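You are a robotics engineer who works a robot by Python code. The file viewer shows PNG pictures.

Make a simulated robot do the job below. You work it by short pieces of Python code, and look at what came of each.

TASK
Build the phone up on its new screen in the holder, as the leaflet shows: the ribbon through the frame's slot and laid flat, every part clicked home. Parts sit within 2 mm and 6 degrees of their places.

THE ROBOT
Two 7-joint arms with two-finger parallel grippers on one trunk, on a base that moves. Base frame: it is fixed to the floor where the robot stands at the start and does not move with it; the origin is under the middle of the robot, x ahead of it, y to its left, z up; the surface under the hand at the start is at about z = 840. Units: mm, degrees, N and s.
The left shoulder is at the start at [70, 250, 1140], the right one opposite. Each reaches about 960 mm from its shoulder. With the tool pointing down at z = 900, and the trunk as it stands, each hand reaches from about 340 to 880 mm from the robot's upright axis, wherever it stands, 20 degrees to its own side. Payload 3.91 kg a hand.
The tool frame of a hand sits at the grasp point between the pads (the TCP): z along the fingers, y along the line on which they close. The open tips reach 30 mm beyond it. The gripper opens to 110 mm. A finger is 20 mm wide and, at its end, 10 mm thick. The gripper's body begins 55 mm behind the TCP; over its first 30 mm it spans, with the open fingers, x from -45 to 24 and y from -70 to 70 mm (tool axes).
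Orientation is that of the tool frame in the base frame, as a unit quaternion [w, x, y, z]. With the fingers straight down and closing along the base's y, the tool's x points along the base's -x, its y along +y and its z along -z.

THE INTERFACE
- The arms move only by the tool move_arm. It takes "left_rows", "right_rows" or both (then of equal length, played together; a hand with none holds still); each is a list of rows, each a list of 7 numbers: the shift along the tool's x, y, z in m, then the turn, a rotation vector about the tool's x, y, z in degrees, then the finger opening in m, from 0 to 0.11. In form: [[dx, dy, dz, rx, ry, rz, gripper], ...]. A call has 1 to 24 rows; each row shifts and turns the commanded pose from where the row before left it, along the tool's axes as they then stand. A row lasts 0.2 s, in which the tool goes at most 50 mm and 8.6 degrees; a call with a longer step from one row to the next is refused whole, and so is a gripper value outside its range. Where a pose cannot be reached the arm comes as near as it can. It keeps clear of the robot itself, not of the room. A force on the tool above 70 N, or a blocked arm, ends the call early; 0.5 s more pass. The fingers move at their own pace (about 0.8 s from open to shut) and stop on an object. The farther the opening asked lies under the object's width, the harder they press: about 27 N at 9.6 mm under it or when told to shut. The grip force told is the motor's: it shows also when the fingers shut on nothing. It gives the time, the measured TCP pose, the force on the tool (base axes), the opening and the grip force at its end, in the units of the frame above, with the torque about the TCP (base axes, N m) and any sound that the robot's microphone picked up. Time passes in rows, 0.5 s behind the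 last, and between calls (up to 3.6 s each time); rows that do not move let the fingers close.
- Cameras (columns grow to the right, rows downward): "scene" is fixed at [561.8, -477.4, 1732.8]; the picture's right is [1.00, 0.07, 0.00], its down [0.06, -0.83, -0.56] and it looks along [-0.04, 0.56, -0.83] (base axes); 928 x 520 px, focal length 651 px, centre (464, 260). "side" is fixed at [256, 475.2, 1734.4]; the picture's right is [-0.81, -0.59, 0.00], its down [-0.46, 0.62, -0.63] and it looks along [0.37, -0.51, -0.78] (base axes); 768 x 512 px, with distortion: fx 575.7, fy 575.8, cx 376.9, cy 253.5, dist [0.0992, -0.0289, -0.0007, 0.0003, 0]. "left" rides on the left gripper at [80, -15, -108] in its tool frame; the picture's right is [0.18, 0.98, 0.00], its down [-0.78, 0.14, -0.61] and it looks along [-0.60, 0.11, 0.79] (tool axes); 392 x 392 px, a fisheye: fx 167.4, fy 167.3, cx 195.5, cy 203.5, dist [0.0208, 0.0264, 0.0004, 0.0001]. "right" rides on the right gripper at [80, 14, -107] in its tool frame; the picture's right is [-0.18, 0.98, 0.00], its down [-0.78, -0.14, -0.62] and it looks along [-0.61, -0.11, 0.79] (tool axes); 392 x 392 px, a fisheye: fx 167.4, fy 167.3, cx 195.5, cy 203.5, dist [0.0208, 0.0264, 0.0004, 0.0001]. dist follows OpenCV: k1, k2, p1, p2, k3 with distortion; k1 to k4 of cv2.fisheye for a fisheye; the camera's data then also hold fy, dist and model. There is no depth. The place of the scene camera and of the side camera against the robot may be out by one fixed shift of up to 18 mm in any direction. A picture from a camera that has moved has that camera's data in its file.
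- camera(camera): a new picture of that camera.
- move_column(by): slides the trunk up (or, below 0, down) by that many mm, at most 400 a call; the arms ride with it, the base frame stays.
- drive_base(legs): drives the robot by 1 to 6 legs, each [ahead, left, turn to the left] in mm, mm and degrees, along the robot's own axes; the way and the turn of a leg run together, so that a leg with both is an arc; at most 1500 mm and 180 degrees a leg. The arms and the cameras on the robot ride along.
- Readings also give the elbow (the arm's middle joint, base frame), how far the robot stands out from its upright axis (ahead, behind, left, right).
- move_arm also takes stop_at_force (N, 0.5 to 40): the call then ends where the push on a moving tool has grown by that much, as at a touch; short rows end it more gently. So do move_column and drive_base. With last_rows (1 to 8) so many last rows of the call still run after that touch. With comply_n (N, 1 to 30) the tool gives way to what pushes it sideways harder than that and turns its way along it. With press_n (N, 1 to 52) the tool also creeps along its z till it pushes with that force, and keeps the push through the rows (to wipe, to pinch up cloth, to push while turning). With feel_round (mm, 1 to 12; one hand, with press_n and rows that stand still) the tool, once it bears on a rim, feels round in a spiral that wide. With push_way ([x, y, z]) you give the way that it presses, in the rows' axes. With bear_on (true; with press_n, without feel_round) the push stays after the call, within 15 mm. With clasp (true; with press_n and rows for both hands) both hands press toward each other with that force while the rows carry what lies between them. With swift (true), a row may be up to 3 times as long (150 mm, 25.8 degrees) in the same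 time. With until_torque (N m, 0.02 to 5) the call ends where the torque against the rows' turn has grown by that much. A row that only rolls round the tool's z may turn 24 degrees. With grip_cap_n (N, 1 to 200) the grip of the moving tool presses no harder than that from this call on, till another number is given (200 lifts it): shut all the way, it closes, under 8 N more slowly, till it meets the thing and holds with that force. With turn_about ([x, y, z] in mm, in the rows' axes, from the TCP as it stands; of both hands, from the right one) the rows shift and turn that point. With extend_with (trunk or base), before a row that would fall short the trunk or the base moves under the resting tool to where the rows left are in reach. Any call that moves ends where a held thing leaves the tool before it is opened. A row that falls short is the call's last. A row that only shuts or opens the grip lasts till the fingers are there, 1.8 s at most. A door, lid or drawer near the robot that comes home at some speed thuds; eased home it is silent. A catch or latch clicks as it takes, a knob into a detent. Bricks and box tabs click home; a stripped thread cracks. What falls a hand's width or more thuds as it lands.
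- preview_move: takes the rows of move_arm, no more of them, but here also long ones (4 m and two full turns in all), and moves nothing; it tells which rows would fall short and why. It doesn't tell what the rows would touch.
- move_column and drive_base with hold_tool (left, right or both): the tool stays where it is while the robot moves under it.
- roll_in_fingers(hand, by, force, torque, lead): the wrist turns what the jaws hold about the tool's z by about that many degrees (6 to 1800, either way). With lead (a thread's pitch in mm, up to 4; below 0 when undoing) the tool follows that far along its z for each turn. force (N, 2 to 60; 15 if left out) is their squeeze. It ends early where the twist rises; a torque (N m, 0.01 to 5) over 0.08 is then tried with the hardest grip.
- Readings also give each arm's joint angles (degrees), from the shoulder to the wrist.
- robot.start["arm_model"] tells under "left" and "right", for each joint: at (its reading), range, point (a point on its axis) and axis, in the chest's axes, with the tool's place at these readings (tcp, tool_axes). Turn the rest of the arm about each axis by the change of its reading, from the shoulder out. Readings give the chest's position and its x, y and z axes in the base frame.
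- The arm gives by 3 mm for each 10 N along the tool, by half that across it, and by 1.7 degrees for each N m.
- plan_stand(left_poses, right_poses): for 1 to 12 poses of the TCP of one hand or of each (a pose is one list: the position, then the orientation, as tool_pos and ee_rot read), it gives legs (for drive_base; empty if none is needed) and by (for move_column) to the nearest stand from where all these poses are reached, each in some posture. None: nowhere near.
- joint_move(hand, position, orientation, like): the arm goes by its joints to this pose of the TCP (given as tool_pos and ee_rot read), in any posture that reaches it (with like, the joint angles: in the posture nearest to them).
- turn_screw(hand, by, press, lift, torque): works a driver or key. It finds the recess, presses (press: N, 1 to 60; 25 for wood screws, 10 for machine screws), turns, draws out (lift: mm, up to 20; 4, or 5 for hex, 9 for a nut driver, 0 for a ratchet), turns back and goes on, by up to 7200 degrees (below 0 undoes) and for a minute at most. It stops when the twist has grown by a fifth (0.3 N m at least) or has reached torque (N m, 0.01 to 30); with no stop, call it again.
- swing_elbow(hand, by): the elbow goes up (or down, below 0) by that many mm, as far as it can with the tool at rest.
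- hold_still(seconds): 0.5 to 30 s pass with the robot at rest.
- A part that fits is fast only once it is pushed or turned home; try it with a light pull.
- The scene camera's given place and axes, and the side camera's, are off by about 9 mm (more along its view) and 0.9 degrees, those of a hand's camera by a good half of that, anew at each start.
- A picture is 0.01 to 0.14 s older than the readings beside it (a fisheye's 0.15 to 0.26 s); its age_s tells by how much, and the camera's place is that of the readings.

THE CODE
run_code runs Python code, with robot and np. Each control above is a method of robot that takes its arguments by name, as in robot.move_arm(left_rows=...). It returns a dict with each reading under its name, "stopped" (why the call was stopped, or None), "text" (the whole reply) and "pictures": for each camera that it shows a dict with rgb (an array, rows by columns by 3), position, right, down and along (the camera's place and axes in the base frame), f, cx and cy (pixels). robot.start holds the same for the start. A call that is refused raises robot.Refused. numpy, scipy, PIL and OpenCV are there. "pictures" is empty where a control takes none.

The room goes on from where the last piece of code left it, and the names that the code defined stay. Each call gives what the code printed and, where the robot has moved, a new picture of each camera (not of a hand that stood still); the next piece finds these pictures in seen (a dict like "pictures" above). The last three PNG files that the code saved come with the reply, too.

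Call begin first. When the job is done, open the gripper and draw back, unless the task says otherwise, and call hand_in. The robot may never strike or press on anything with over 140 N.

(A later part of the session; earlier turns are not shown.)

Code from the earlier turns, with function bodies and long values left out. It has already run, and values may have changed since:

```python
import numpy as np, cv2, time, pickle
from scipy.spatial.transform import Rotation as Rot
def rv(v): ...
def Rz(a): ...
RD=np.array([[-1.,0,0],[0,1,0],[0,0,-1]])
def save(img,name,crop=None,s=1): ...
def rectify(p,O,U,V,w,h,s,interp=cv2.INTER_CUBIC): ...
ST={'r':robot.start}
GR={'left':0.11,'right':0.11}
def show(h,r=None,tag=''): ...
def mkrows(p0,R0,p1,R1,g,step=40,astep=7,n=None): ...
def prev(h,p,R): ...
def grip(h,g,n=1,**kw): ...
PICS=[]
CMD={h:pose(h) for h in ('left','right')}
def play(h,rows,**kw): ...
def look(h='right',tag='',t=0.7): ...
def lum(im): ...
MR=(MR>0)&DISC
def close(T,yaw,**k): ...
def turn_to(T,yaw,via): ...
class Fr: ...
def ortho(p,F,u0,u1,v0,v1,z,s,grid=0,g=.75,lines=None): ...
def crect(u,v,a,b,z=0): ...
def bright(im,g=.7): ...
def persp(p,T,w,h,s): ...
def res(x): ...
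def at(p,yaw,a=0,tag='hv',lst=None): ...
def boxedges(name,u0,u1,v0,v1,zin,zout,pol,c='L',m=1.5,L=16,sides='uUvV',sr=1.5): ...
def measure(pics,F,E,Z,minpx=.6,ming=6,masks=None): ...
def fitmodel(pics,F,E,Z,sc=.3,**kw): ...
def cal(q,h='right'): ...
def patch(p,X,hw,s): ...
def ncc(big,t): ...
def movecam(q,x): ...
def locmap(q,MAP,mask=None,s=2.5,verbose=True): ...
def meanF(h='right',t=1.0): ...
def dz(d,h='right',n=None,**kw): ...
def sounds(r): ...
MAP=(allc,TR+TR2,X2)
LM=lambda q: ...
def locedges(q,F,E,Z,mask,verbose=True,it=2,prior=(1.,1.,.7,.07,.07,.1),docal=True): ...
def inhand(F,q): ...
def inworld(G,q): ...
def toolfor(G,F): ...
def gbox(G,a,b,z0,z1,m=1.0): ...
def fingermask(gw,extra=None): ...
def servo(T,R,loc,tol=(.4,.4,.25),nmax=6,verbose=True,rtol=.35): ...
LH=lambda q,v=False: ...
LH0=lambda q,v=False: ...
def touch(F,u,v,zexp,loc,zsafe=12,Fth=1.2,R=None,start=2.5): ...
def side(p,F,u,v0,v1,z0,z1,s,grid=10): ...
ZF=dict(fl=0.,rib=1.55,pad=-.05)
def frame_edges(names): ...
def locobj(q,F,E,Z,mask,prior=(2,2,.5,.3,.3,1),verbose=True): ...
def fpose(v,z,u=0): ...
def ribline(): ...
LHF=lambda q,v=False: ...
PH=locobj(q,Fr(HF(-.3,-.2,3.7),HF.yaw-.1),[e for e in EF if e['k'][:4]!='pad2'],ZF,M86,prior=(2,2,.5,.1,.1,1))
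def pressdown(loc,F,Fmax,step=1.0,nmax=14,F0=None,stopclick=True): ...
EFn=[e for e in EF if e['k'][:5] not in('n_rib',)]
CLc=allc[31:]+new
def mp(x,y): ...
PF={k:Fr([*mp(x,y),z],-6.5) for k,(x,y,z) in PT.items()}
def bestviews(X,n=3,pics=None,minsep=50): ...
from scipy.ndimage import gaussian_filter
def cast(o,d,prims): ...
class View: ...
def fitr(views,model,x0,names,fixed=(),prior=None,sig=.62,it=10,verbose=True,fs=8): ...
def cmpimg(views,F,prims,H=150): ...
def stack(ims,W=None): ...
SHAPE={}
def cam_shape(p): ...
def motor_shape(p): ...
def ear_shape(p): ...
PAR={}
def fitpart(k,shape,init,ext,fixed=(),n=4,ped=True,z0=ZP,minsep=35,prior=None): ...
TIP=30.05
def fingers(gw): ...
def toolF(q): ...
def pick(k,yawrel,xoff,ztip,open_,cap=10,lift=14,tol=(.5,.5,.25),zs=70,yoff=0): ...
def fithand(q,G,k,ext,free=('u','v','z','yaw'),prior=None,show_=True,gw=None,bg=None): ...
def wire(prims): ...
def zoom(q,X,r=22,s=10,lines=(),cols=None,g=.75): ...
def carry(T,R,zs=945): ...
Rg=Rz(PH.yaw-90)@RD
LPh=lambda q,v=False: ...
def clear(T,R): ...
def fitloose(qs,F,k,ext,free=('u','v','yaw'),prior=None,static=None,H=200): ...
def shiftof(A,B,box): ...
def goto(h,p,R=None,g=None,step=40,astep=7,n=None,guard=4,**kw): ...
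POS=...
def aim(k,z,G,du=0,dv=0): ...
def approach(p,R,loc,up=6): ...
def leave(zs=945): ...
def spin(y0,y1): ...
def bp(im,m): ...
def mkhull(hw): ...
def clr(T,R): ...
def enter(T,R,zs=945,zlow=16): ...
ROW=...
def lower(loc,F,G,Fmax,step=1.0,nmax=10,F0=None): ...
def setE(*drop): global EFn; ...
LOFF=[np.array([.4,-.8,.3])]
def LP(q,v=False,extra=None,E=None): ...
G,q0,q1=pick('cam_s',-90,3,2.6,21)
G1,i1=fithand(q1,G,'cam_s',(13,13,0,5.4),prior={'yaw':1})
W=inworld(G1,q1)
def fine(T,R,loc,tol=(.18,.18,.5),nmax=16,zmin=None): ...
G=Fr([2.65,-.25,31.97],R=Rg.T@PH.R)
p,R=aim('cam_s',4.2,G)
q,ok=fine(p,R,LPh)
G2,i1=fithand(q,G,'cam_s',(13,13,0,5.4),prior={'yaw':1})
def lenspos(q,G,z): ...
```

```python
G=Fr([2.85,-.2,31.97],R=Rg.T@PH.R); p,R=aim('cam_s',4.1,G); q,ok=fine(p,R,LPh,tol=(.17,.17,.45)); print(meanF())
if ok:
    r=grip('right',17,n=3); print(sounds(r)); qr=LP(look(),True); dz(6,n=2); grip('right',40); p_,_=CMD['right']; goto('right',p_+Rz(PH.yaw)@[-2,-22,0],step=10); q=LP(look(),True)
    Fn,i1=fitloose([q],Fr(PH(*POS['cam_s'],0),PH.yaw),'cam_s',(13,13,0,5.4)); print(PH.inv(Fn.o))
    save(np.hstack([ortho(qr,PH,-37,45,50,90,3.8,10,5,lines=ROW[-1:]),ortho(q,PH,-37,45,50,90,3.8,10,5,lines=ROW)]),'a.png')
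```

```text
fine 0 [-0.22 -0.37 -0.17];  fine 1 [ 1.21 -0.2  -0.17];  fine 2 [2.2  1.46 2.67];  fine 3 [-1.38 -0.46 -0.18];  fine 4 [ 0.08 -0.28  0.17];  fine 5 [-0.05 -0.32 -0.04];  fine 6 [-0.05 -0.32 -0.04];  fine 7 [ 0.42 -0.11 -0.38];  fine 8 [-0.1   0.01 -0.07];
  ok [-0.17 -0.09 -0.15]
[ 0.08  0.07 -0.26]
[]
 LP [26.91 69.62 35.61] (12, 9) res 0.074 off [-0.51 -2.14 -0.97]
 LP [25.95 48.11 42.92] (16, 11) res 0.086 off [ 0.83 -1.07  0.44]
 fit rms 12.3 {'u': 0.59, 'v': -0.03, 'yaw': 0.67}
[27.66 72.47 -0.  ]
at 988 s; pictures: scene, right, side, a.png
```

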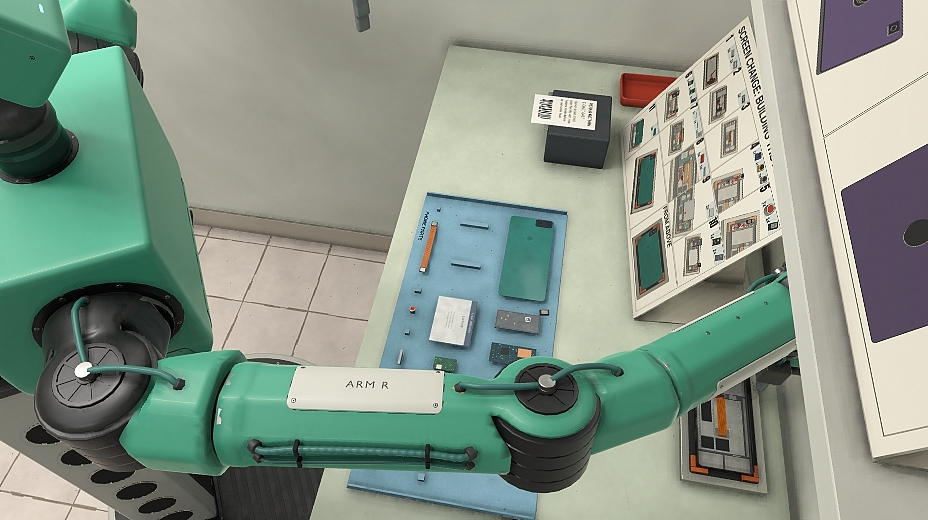

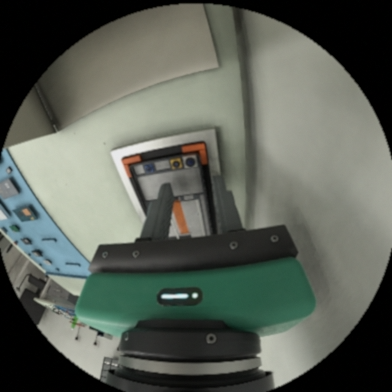

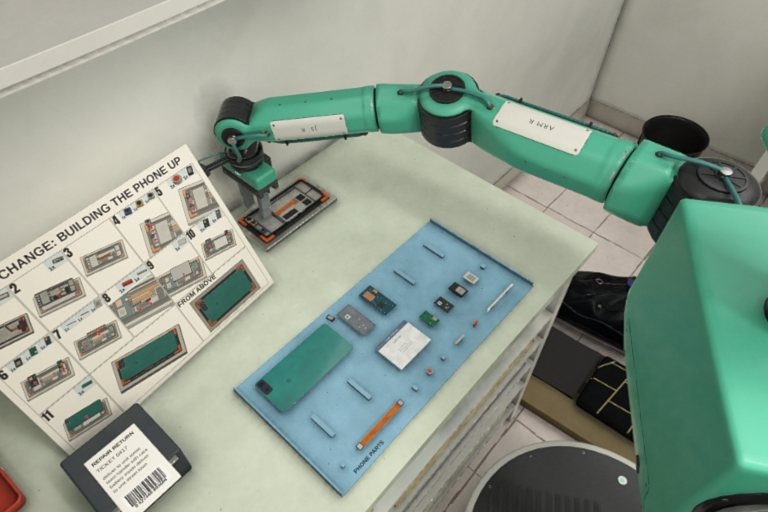

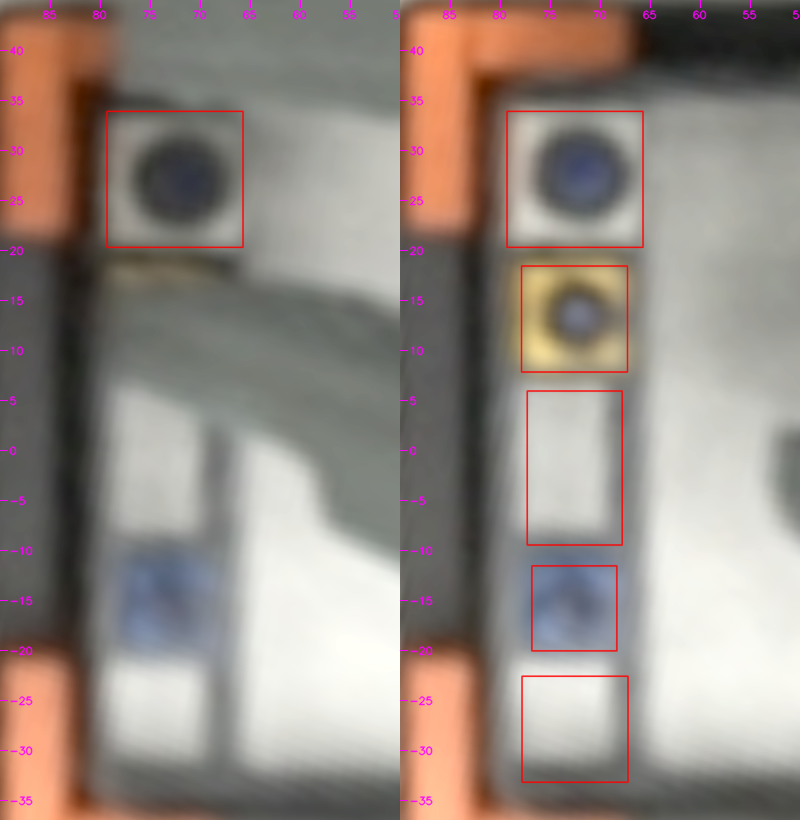

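```python
setE('n_rib','cam_b','cam_y','cam_s')
def presson(u,v,h,R,Fmax=12,gw=0,tol=(.7,.7,1),up=2.0):
    grip('right',gw); q=LP(look()); off=CMD['right'][0]-q['Tp']; zc=max(PH.inv(q['Tp'])[2],TIP+h+5)
    goto('right',PH(u,v,zc)+off,step=10); q=LP(look()); goto('right',CMD['right'][0]+PH(u,v,TIP+h+up+1.5)-q['Tp'],step=4)
    q=servo(PH(u,v,TIP+h+up),R,LP,tol=tol,rtol=.7,verbose=False)
    q,d=pressdown(LP,PH,Fmax); dz(d+5,n=2); return q
presson(23.6,68,5.4,Rg)
leave(); spin(-96.4,-96.4)
PF['motor']=Fr([467.77,38.35,851.2],-6.5); PAR['motor'].update(H=3.55)
```

```text
tip [24.16 68.09  6.45] F [0.15 0.27 0.63] T [0.01, 0.01, 0.0] []
  tip [23.73 67.94  5.89] F [0.18 0.32 1.58] T [0.01, 0.02, 0.0] []
  tip [24.1  67.99  6.28] F [-0.17  0.71  3.21] T [0.02, 0.01, 0.0] ['heard: snap']
at 1006 s; pictures: scene, right, side
```

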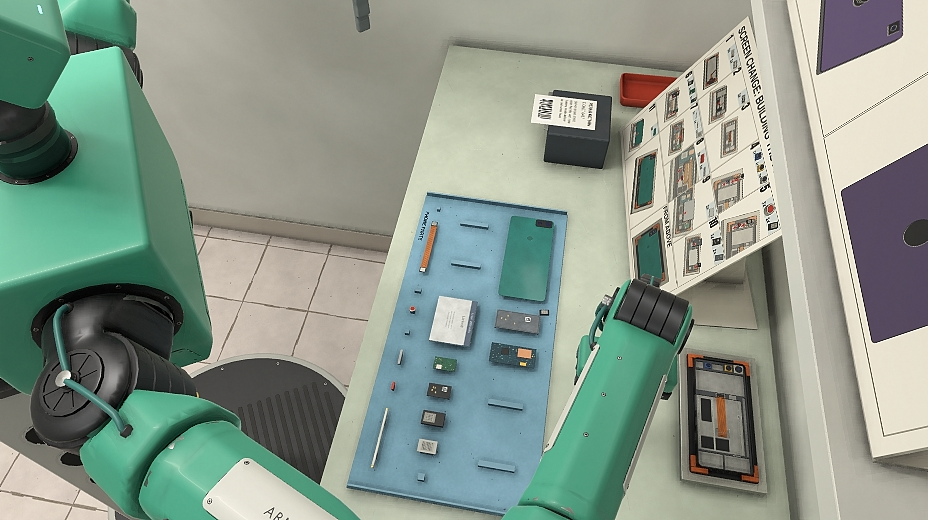

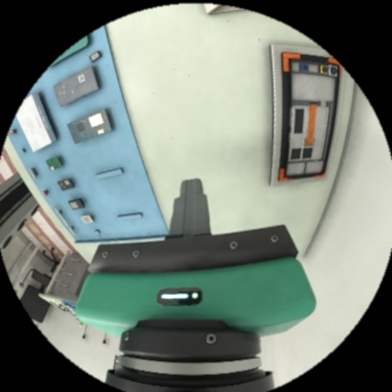

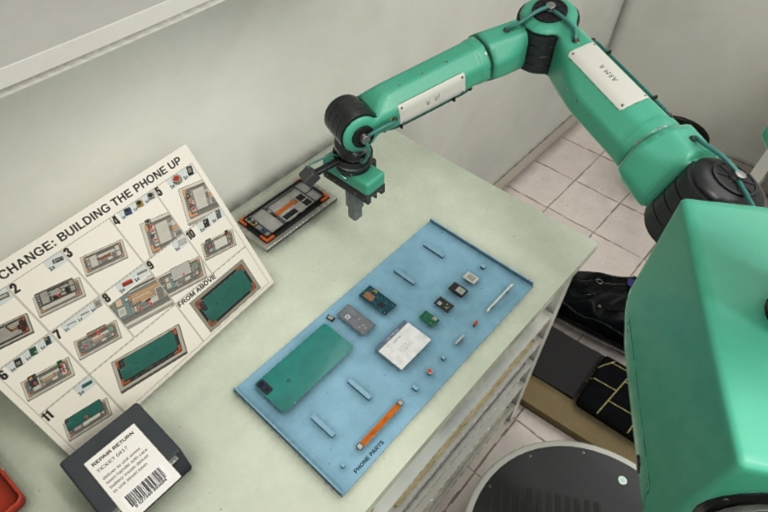

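```python
def pick(k,yawrel,xoff,ztip,open_,cap=10,lift=14,tol=(.6,.6,.3),zs=70,yoff=-.25,loc=None):
    F=PF[k]; R=Rz(F.yaw+yawrel)@RD; T=F(0,0,ztip+TIP)-R@[xoff,yoff,0]; loc=loc or LM
    p,_=CMD['right']
    if p[2]<T[2]+zs-1: goto('right',[p[0],p[1],T[2]+zs])
    r=goto('right',T+[0,0,zs],R,g=open_); assert 'out of reach' not in r['text']; r=goto('right',T+[0,0,13],step=20); assert 'out of reach' not in r['text']
    q=loc(look()); goto('right',CMD['right'][0]+T+[0,0,6]-q['Tp'],step=5); q=loc(look()); e=T-q['Tp']; print('above',e)
    assert np.abs(e[:2]).max()<2.2
    goto('right',CMD['right'][0]+e,step=3); q,ok=fine(T,R,loc,tol=tol,nmax=10)
    r=grip('right',0,grip_cap_n=cap); q0=loc(look()); show('right'); G=inhand(F,q0); print('G',G.o,'tips above bottom',G.o[2]-TIP)
    dz(lift,n=3); q1=loc(look()); show('right'); return G,q0,q1
goto('right',[560,0,960],Rz(-20)@RD); goto('right',[480,38,955],Rz(40)@RD); print(prev('right',[468,41,884],Rz(83.5)@RD))
G,q0,q1=pick('motor',90,3,2.3,18)
G=Fr([G.o[0],-.25,G.o[2]],R=G.R); G1,i1=fithand(q1,G,'motor',(10,10,0,3.6),free=('u','v','z')); print(G1.o)
W=inworld(G1,q1); save(np.hstack([zoom(q0,PF['motor'].o,20),zoom(q1,W.o,20,lines=[W(l) for l in wire(SHAPE['motor'](PAR['motor']))]),i1]),'a.png')
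```

```text
every row is in reach
above [ 1.07 -0.1  -6.99]
  fine 0 [-0.02  0.61 -0.07];  fine 1 [-0.06  0.6  -0.07];
  ok [-0.03  0.61 -0.05]
 right p [467.5  40.6 885.4] rot [-0.38 -0.13 83.51] F [-0.4 -1.5  4.7] w 0.0 g 21.0 |  
G [ 2.36  0.02 33.99] tips above bottom 3.9435510149465394
NOTE right p [467.9  40.8 885.1] rot [-0.38 -0.25 83.51] F [-0.4  0.3 -0.8] w 0.0 g 21.5 | stopped in row 2 (right hand): the held thing left the tool; the commanded pose is now the measured one right joints allow a turn about the tool's z of: [320.0, -20.0] stopped in row 2 (right hand): the held thing left the tool; the commanded pose is now the measured one
 right p [467.8  40.8 885.2] rot [-0.38 -0.25 83.51] F [-0.5 -0.6  0.5] w 0.0 g 21.1 |  
 fit rms 2.3 {'u': 0.0, 'v': 0.29, 'z': 0.0}
[ 2.07 -0.25 33.99]
at 1025 s; pictures: scene, right, side, a.png
```

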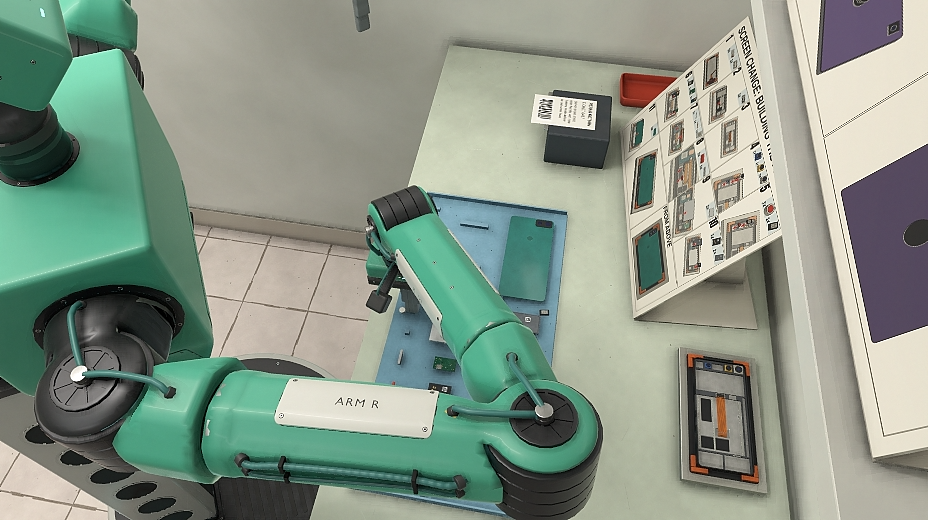

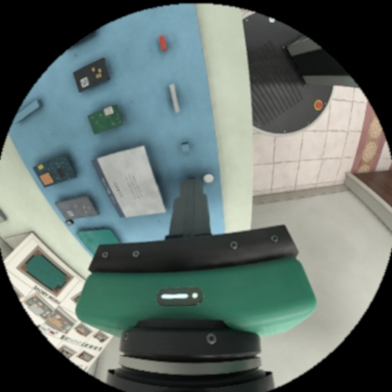

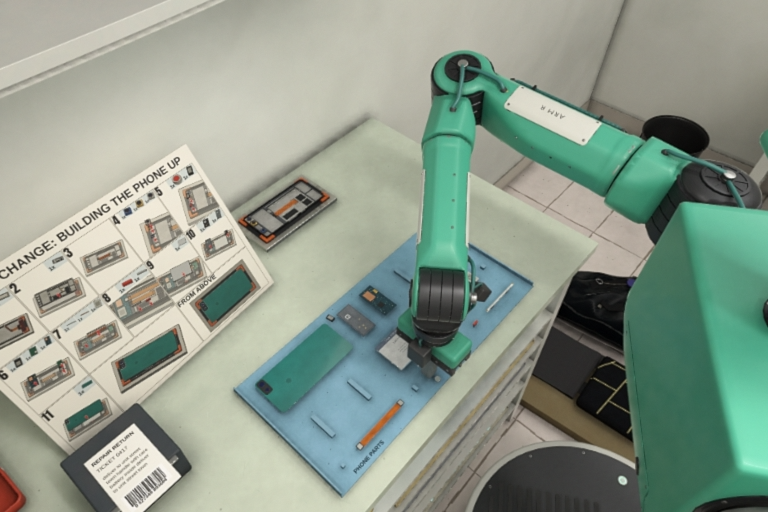

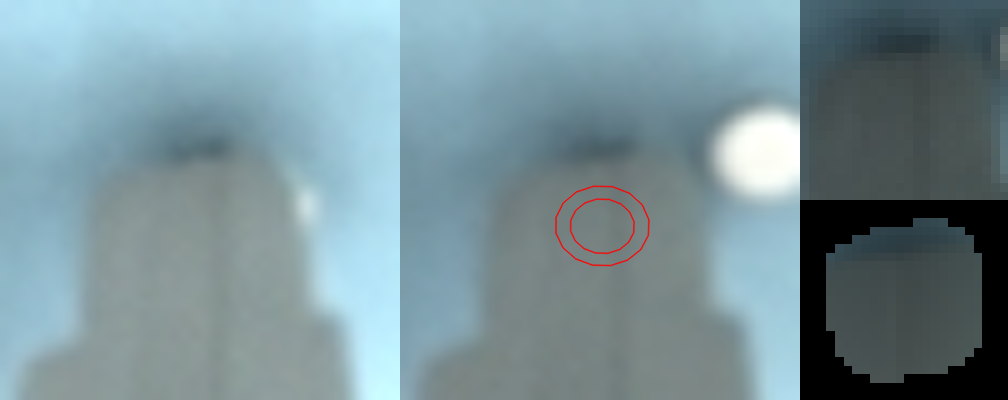

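```python
dz(30,n=3); grip('right',110); goto('right',[500,20,960],Rz(20)@RD); turn_to([455,36,846],-96,[-40,-96])
qa=locmap(close([452,36,852],-96),MAP,mask=MR); turn_to([455,36,846],-186,[-140,-186]); qb=locmap(close([452,36,852],-186),MAP,mask=MR); turn_to([500,36,846],-96,[-186,-140,-96])
M=Fr([452,36,844.2],-6.5)
save(np.hstack([ortho(q_,M,-20,25,-22,22,3.5,9,5) for q_ in(qa,qb)]+[bright(persp(q_,M(3,0,3),45,45,9)) for q_ in (qa,qb)]),'a.png')
```

```text
loc n 40 med 0.24 Tp [425.08 -48.89 897.63] corr [-0.49  0.9   0.33 -0.01  0.03 -0.01] cmd-Tp [0.43 1.63 1.47]
locmap: few points 4
at 1046 s; pictures: scene, right, side, a.png
```

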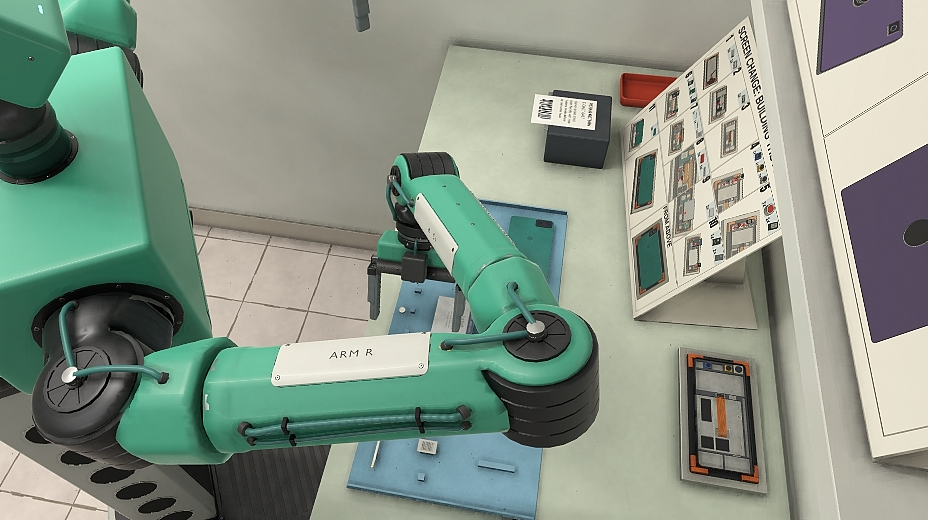

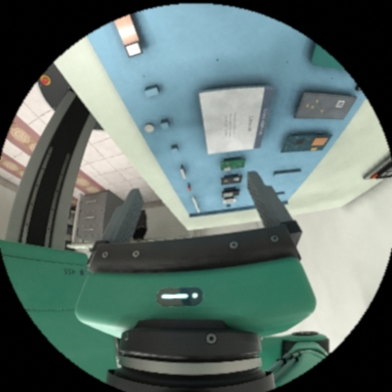

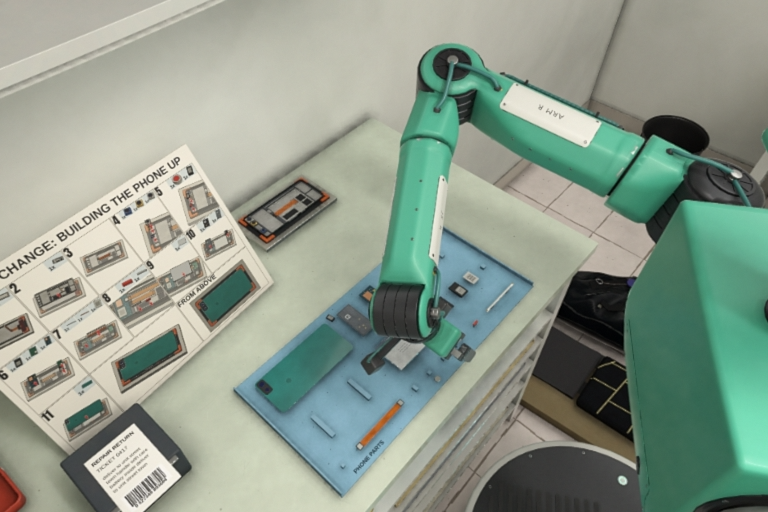

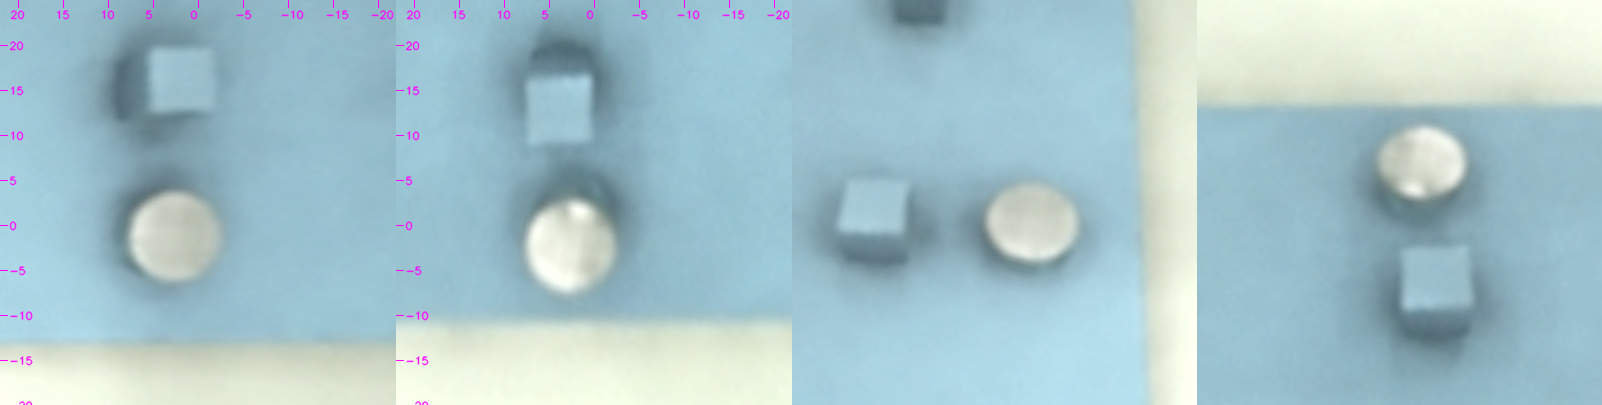

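```python
SHAPE['motor_ud']=lambda p:[('cyl',0,0,p['a'],0,p['H'])]; PAR['motor_ud']=dict(a=9.55,H=3.5)
Fm,i1=fitloose([qa],Fr(M(-1.3,2.6,0),-6.5),'motor_ud',(10,10,0,3.5),free=('u','v')); print(Fm); PF['motor_ud']=Fm
PF['ped']=Fr([614,-108,844.2],-6.5)
save(np.hstack([ortho(CLc[i],PF['ped'],-35,35,-15,15,7,6,5) for i in bestviews(PF['ped'].o,4,CLc[27:],30) for i in [i+27]]),'a.png')
def pick(k,yawrel,xoff,ztip,open_,close_,lift=14,tol=(.6,.6,.3),zs=70,yoff=-.25,loc=None,cap=12):
    F=PF[k]; R=Rz(F.yaw+yawrel)@RD; T=F(0,0,ztip+TIP)-R@[xoff,yoff,0]; loc=loc or LM
    p,_=CMD['right']
    if p[2]<T[2]+zs-1: goto('right',[p[0],p[1],T[2]+zs])
    r=goto('right',T+[0,0,zs],R,g=open_); assert 'out of reach' not in r['text']; r=goto('right',T+[0,0,15],step=20); assert 'out of reach' not in r['text']
    q=loc(look()); goto('right',CMD['right'][0]+T+[0,0,8]-q['Tp'],step=5); q=loc(look()); e=T-q['Tp']; print('above',e)
    assert np.abs(e[:2]).max()<2.2
    goto('right',CMD['right'][0]+e+[0,0,1],step=3); q,ok=fine(T,R,loc,tol=tol,nmax=10)
    r=grip('right',close_,n=3,grip_cap_n=cap); q0=loc(look()); show('right'); G=inhand(F,q0); print('G',G.o,'tips above bottom',G.o[2]-TIP)
    if ST['r']['right_grasp_force']<2: print('NO GRIP'); return G,q0,None
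    dz(lift,n=3); q1=loc(look()); show('right'); return G,q0,q1
goto('right',[480,30,950],Rz(-50)@RD)
G,q0,q1=pick('motor_ud',0,-3,.8,15,6.8)
G=Fr([G.o[0],-.25,G.o[2]],R=G.R); G1,i1=fithand(q1,G,'motor_ud',(10,10,0,3.6),free=('u','v','z')); print(G1.o)
W=inworld(G1,q1); save(np.hstack([zoom(q0,Fm.o,20),zoom(q1,W.o,20,lines=[W(l) for l in wire(SHAPE['motor_ud'](PAR['motor_ud']))]),i1]),'b.png')
```

```text
fit rms 5.1 {'u': -0.03, 'v': 0.2}
Fr([451.    38.93 844.2 ] yaw -6.50)
above [ 0.21  0.99 -7.85]
  fine 0 [ 1.06 -1.47 -2.02];  fine 1 [-0.96  0.2  -0.5 ];  fine 2 [ 0.37 -0.24 -0.58];  fine 3 [-0.12 -0.32  0.14];
  ok [-0.12 -0.34  0.12]
 right p [447.6  40.8 874.2] rot [-0.11  0.34 -6.42] F [-0.3  0.1  0.8] w 8.6 g 14.8 |  
G [-3.63 -0.63 30.16] tips above bottom 0.10574043291941138
 right p [446.8  39.3 887.8] rot [-0.11  0.34 -6.42] F [0.3 0.1 0.5] w 8.6 g 14.8 |  
 fit rms 3.3 {'u': 0.66, 'v': 0.12, 'z': -0.0}
[-4.3  -0.13 30.15]
at 1070 s; pictures: scene, right, side, a.png, b.png
```

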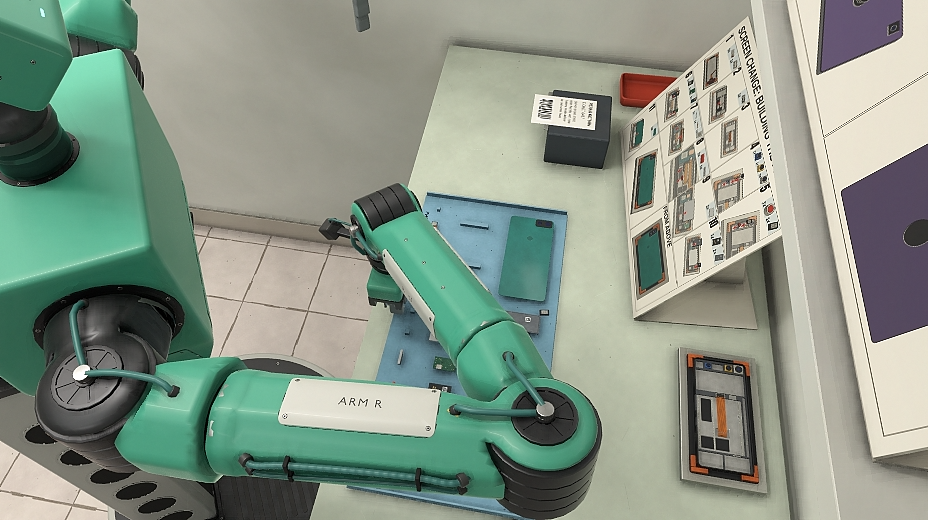

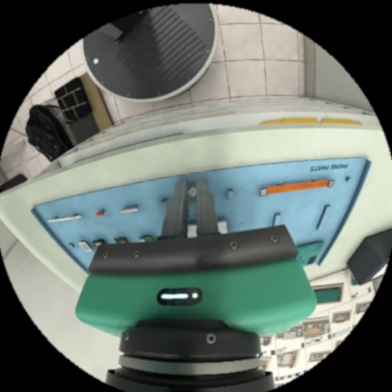

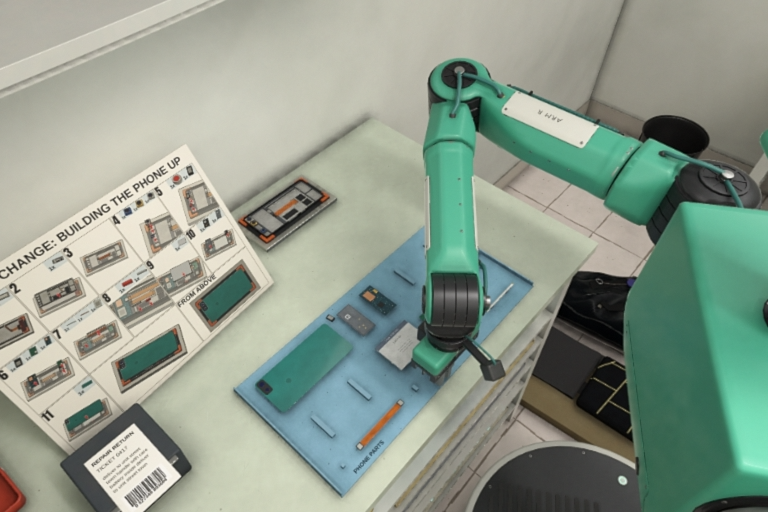

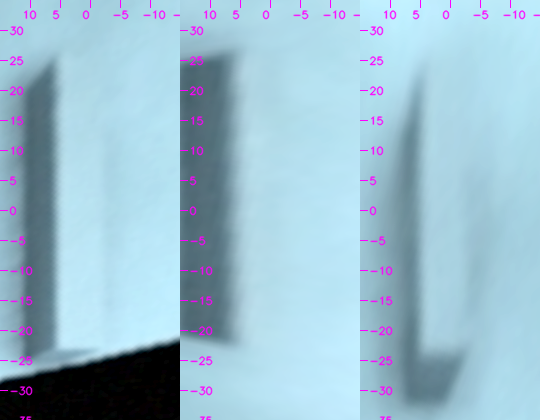

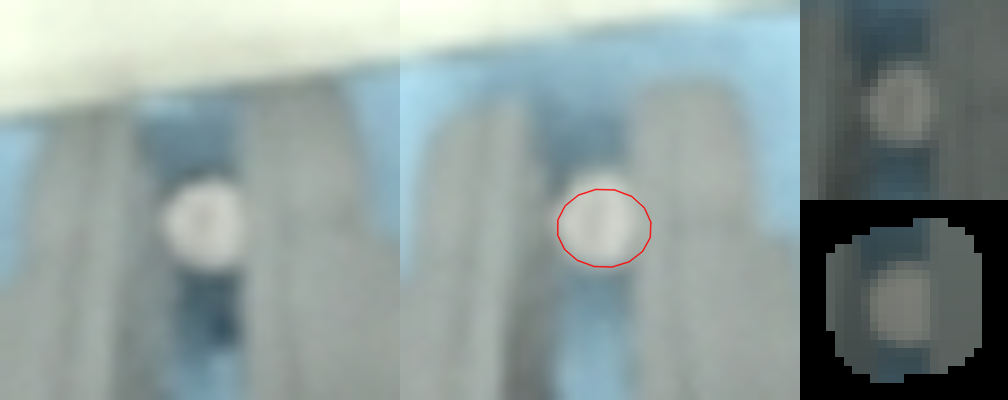

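```python
PF['ped']=Fr([472.5,76,844.2],-6.5)
im=fitpart('ped',lambda p:[('box',0,0,p['a'],p['b'],0,p['H'])],dict(a=11,b=6.3,H=7),(12,7,0,7),fixed=('yaw','z'),ped=False,z0=844.2,n=4)
PD=Fr([*PF['ped'].o[:2],851.2],-6.5)
def Ra(a): return Rz(-6.5)@rv([0,-a,0])@RD
for a in (45,-45): print(prev('right',PD(0,0,1.8)-Ra(a)@[0,0,27.7],Ra(a)))
G=Fr([-3.9,-.25,30.15],R=G.R); p,R=toolfor(G,Fr(PD(0,0,.5),-6.5))
goto('right',p+[0,0,14],R,step=10); q=LM(look()); goto('right',CMD['right'][0]+p+[0,0,4]-q['Tp'],step=4); q,ok=fine(p+[0,0,.5],R,LM,tol=(.5,.35,.6))
F0_=meanF(); q,d=lower(LM,PD,G,.8,F0=F0_,nmax=4,step=.7)
r=grip('right',16,n=3); dz(14,n=3); grip('right',30); q=LM(look())
pedbox=(PF['ped'],SHAPE['ped'](PAR['ped']))
Fm,i1=fitloose([q],PD,'motor_ud',(10,10,0,3.5),free=('u','v'),static=pedbox); print(PD.inv(Fm.o))
save(stack([im,np.hstack([zoom(q,PD.o,20),i1])]),'a.png')
```

```text
fit rms 5.2 {'u': -0.18, 'v': -0.25, 'a': 10.02, 'b': 6.0, 'H': 6.69}
ped Fr([472.29  75.78 844.2 ] yaw -6.50)
every row is in reach
every row is in reach
  fine 0 [-0.39  0.22 -4.36];  fine 1 [ 0.36 -0.03  0.12];
  ok [0.41 0.01 0.09]
  part [0.16 0.15 0.22] yaw 0.01 F [-0.01 -0.12 -0.03] T [-0.01, 0.0, -0.02] []
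  part [ 0.56  0.35 -0.21] yaw 0.00 F [-0.39 -0.24  1.07] T [-0.01, -0.01, 0.0] []
 fit rms 3.3 {'u': 0.84, 'v': 0.42}
[0.84 0.42 0.  ]
at 1085 s; pictures: scene, right, side, a.png
```

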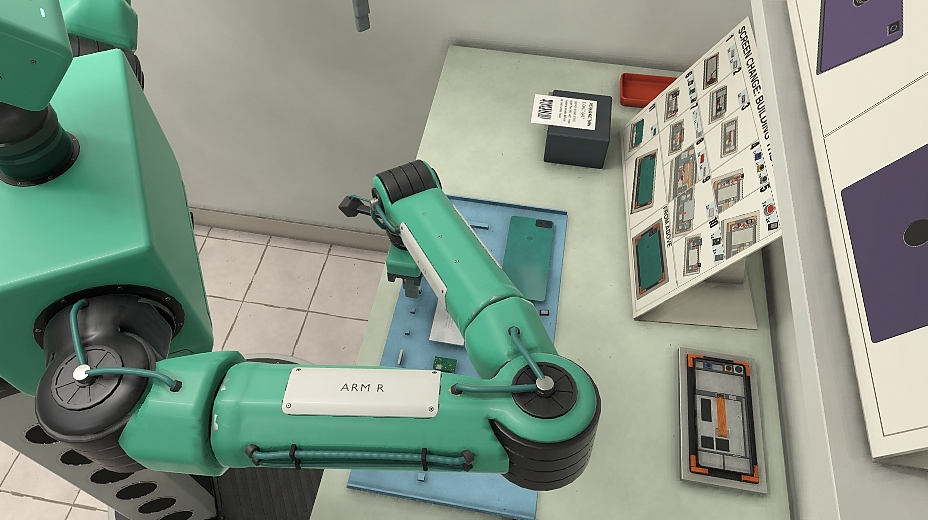

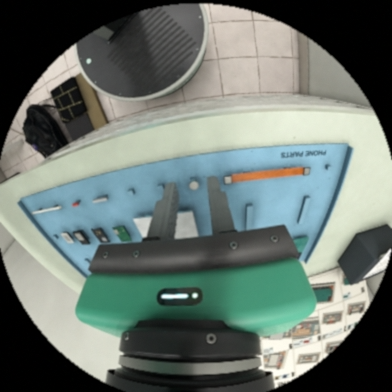

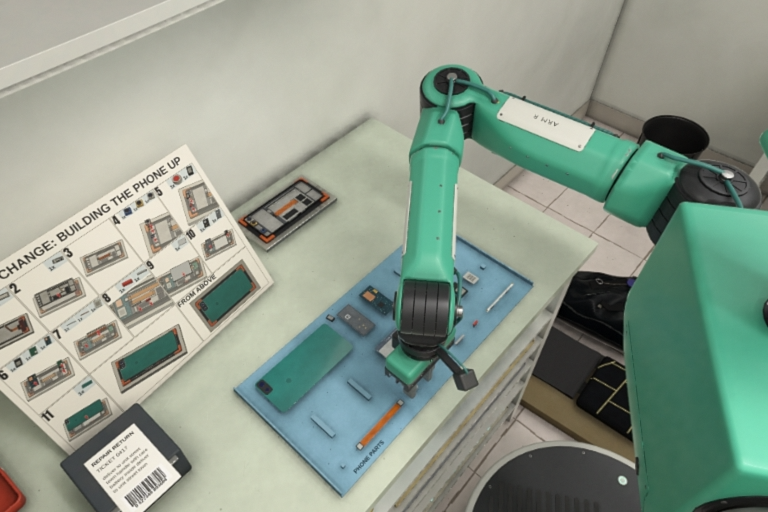

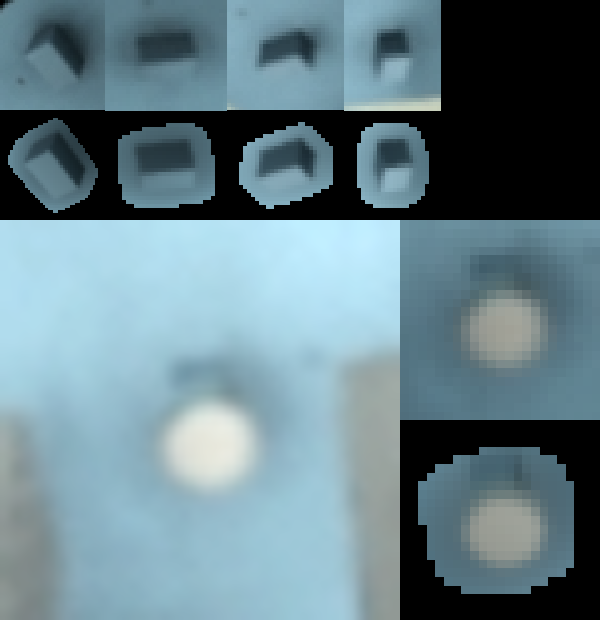

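```python
def rotabout(c_tool,a0,a1,dzw=0,astep=5):
    """turn the tool about a point that rides with it, from tilt a0 to a1"""
    p,R=CMD['right']; C=p+R@c_tool; n=int(np.ceil(abs(a1-a0)/astep)); rows=[]; 
    for i in range(n):
        R1=R@rv([0,-(a1-a0)/n*(1 if (Ra(1).T@Ra(0))[0,2]*rv([0,1,0])[0,2]>0 else -1),0]); p1=C+[0,0,dzw*(i+1)/n]-R1@c_tool
        rows+=mkrows(p,R,p1,R1,GR['right'],n=1); p,R=p1,R1
    assert abs(Rot.from_matrix(R.T@Ra(a1)).magnitude())<.05,R
    r=play('right',rows); assert not r['stopped'] and 'out of reach' not in r['text'],r['text']; return r
Cw=Fm(0,0,1.75); ct=np.array([2,-.25,27.6])
q=LM(look()); goto('right',CMD['right'][0]+Cw+[0,0,14]-(q['Tp']+q['TR']@ct)); grip('right',16)
rotabout(ct,0,45); show('right'); q=locmap(look(),MAP); print(PD.inv(q['Tp']+q['TR']@ct),PD.inv(Cw))
W=Fm; save(np.hstack([cv2.resize(q['rgb'],None,fx=1.5,fy=1.5)[:400],zoom(q,Cw,20,lines=[W(l) for l in wire(SHAPE['motor_ud'](PAR['motor_ud']))]+[PF['ped'](l) for l in wire(pedbox[1])])]),'a.png')
```

```text
right p [455.6  78.  886.1] rot [ -2.7  -44.56  -6.11] F [-0.9 -0.2  0.3] w 15.7 g 0.0 |  right joints allow a turn about the tool's z of: [200.0, -160.0]
 loc n 11 med 0.16 Tp [455.33  78.96 888.05] corr [ 0.1   0.19  0.68  0.05  0.01 -0.01] cmd-Tp [-2.28  1.02 -0.5 ]
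[ 0.74  1.   15.79] [0.84 0.42 1.75]
at 1091 s; pictures: scene, right, side, a.png
```

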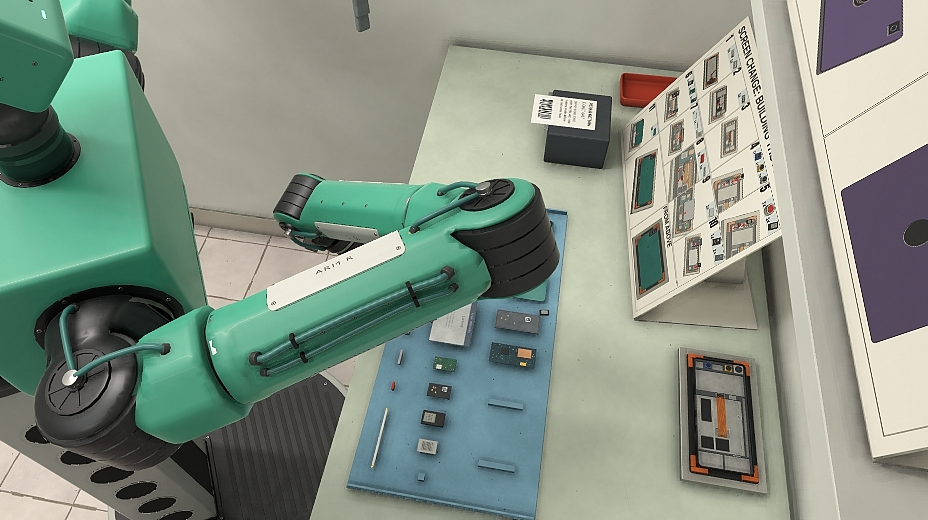

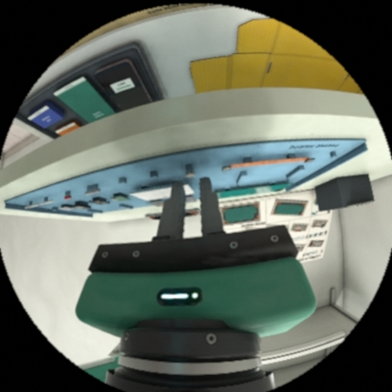

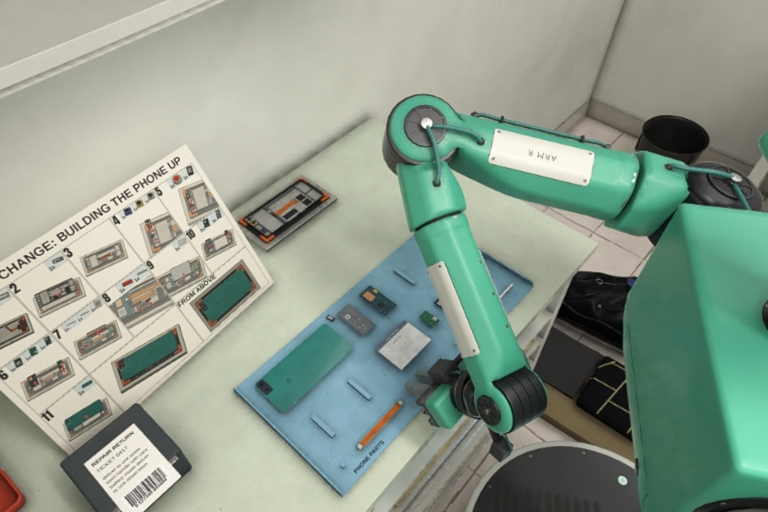

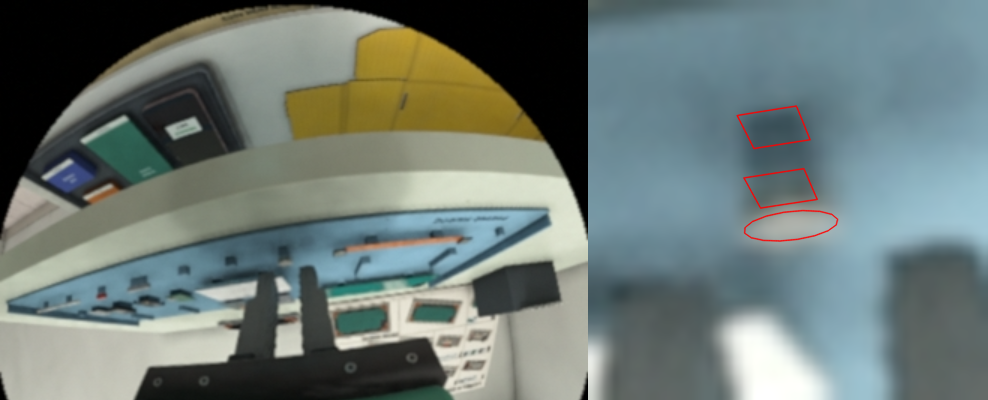

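```python
def Cof(q,c=None): return q['Tp']+q['TR']@(ct if c is None else c)
def cto(Cw_,c,loc,n=1):
    for i in range(n):
        q=loc(look()); goto('right',CMD['right'][0]+Cw_-Cof(q,c),step=4)
LMv=lambda q:locmap(q,MAP,verbose=False)
cto(Cw+[0,0,6],ct,LMv); cto(Cw+[0,0,1.5],ct,LMv); F0_=meanF()
for i in range(6):
    dz(-.8); f=meanF(t=.8)-F0_; q=LMv(look(t=.5)); print(PD.inv(Cof(q)),f)
    if f[2]>.8: break
dz(.9); q=LMv(look()); print('pre',PD.inv(Cof(q)),meanF()-F0_); i0=zoom(q,Cw,20)
grip('right',7.2,n=3); q0=LMv(look()); show('right'); cin=q0['TR'].T@(Cw-q0['Tp']); print('cin',cin); i1=zoom(q0,Cw,20)
assert ST['r']['right_grasp_force']>3 and ST['r']['right_gripper_width']>8
dz(10,n=3); q1=look(); i2=zoom(cal(q1),Cof(cal(q1),cin),20)
rotabout(cin,45,-45); q=locmap(look(),MAP); show('right'); print(PD.inv(Cof(q,cin)))
save(np.hstack([i0,i1,i2,zoom(q,Cof(q,cin),20)]),'a.png')
```

```text
[0.62 0.28 2.09] [ 0.09 -0.07  0.57]
[0.77 0.43 1.82] [-0.44  0.44  0.15]
[ 1.08 -0.22  0.78] [-0.06  0.19  0.52]
[ 0.82 -0.18  0.63] [ 0.96 -0.3   5.66]
pre [1.32 0.26 0.75] [ 1.01 -0.07  2.54]
 right p [455.8  78.3 873.1] rot [ -2.82 -44.19  -6.11] F [-1.1 -0.1  2.6] w 9.1 g 5.3 |  
cin [ 1.21 -0.38 26.7 ]
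 loc n 55 med 0.14 Tp [492.43  74.94 879.24] corr [-0.31  1.28  0.21  0.05  0.01 -0.09] cmd-Tp [-0.74  0.37  0.42]
 right p [492.4  73.9 879.7] rot [ 2.   45.43 -6.12] F [ 0.3 -0.6  2. ] w 9.1 g 6.1 |  
[ 0.22  0.87 10.18]
at 1112 s; pictures: scene, right, side, a.png
```

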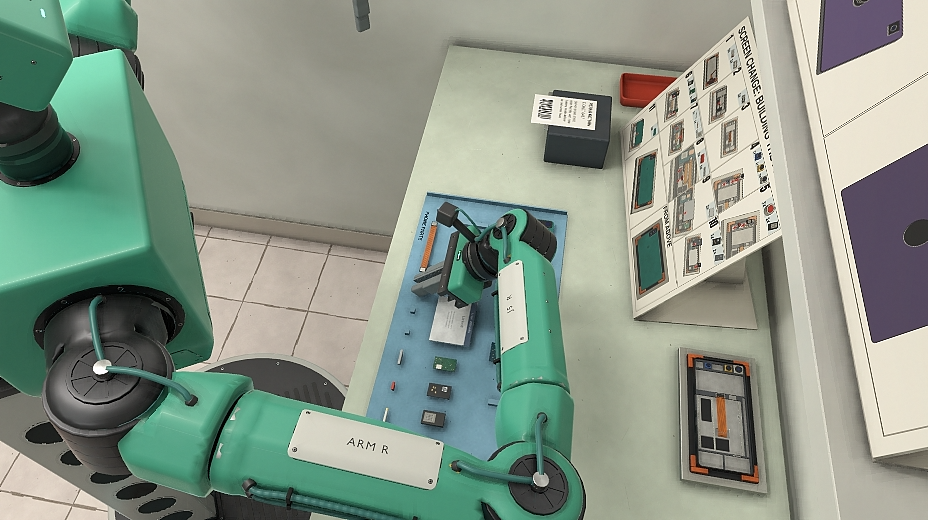

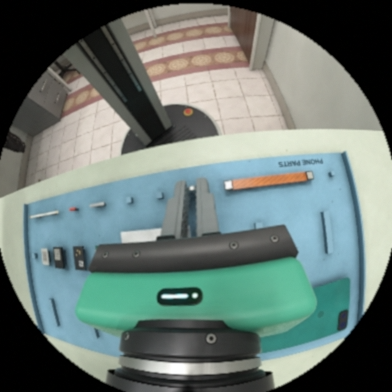

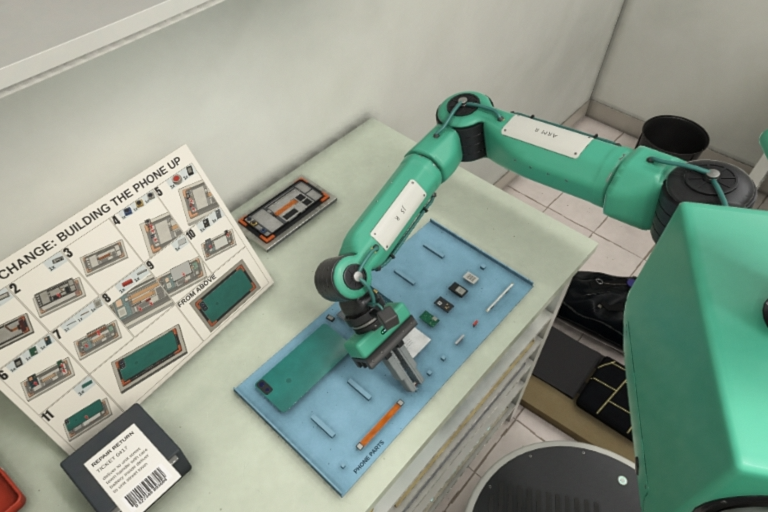

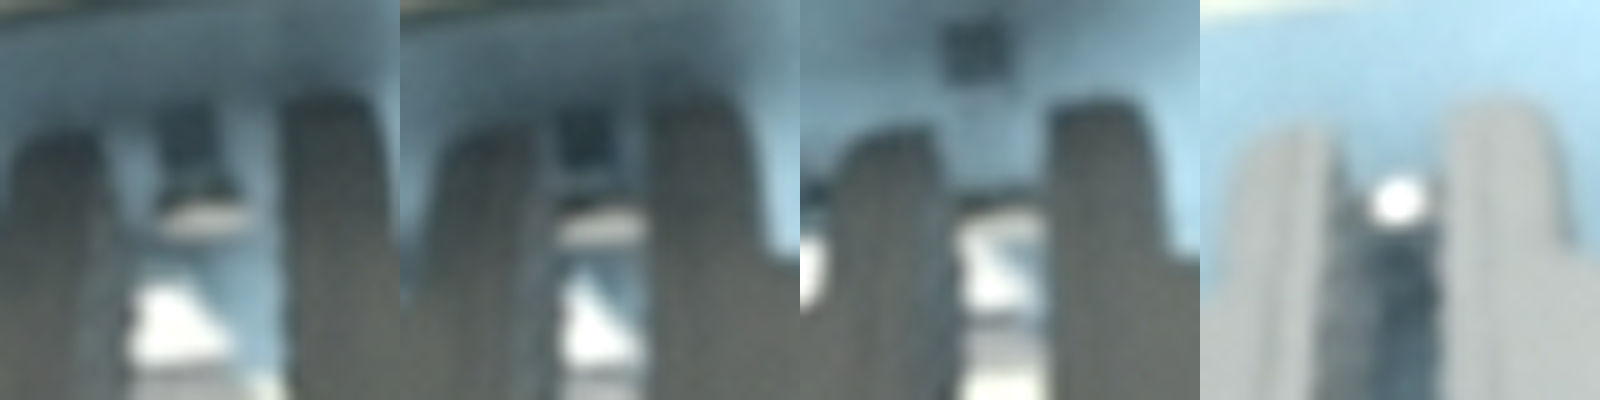

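```python
cto(PD(0,0,7),cin,LMv); p=PD(0,0,5.8)-CMD['right'][1]@cin; q,ok=fine(p,CMD['right'][1],LMv,tol=(.6,.25,.6),nmax=8); F0_=meanF(t=1.5)
for i in range(6):
    dz(-.7); f=meanF(t=.8)-F0_; q=LMv(look(t=.5)); print(PD.inv(Cof(q,cin)),f)
    if f[2]>.7: break
assert abs(PD.inv(Cof(q,cin))[1])<1
Cw=Cof(q,cin); grip('right',13,n=3); q=LMv(look()); i0=zoom(q,Cw,20); print(PD.inv(Cof(q,cin)))
ct2=np.array([-1.8,-.25,27.4]); goto('right',CMD['right'][0]+Cw+[0,0,.3]-Cof(q,ct2),step=2); ims=[i0]
for a0,a1 in ((-45,-15),(-15,15),(15,45)):
    rotabout(ct2,a0,a1,astep=2.5); q=LMv(look()); e=Cw+[0,0,.3]-Cof(q,ct2); print(a1,e); ims.append(zoom(q,Cw,20)); goto('right',CMD['right'][0]+e*.8)
save(np.hstack(ims),'a.png')
```

```text
fine 0 [-0.17  0.12 -1.67];  fine 1 [ 0.15  0.18 -0.01];
  ok [ 0.17  0.2  -0.02]
[ 0.43 -0.28  5.1 ] [-0.25 -0.14  0.  ]
[-0.21  0.55  4.35] [ 0.04 -0.52  1.31]
[-0.63  0.39  3.62]
-15 [-0.37  1.03 -1.21]
15 [-0.51  0.14 -1.13]
45 [ 1.26  0.51 -0.33]
at 1137 s; pictures: scene, right, side, a.png
```

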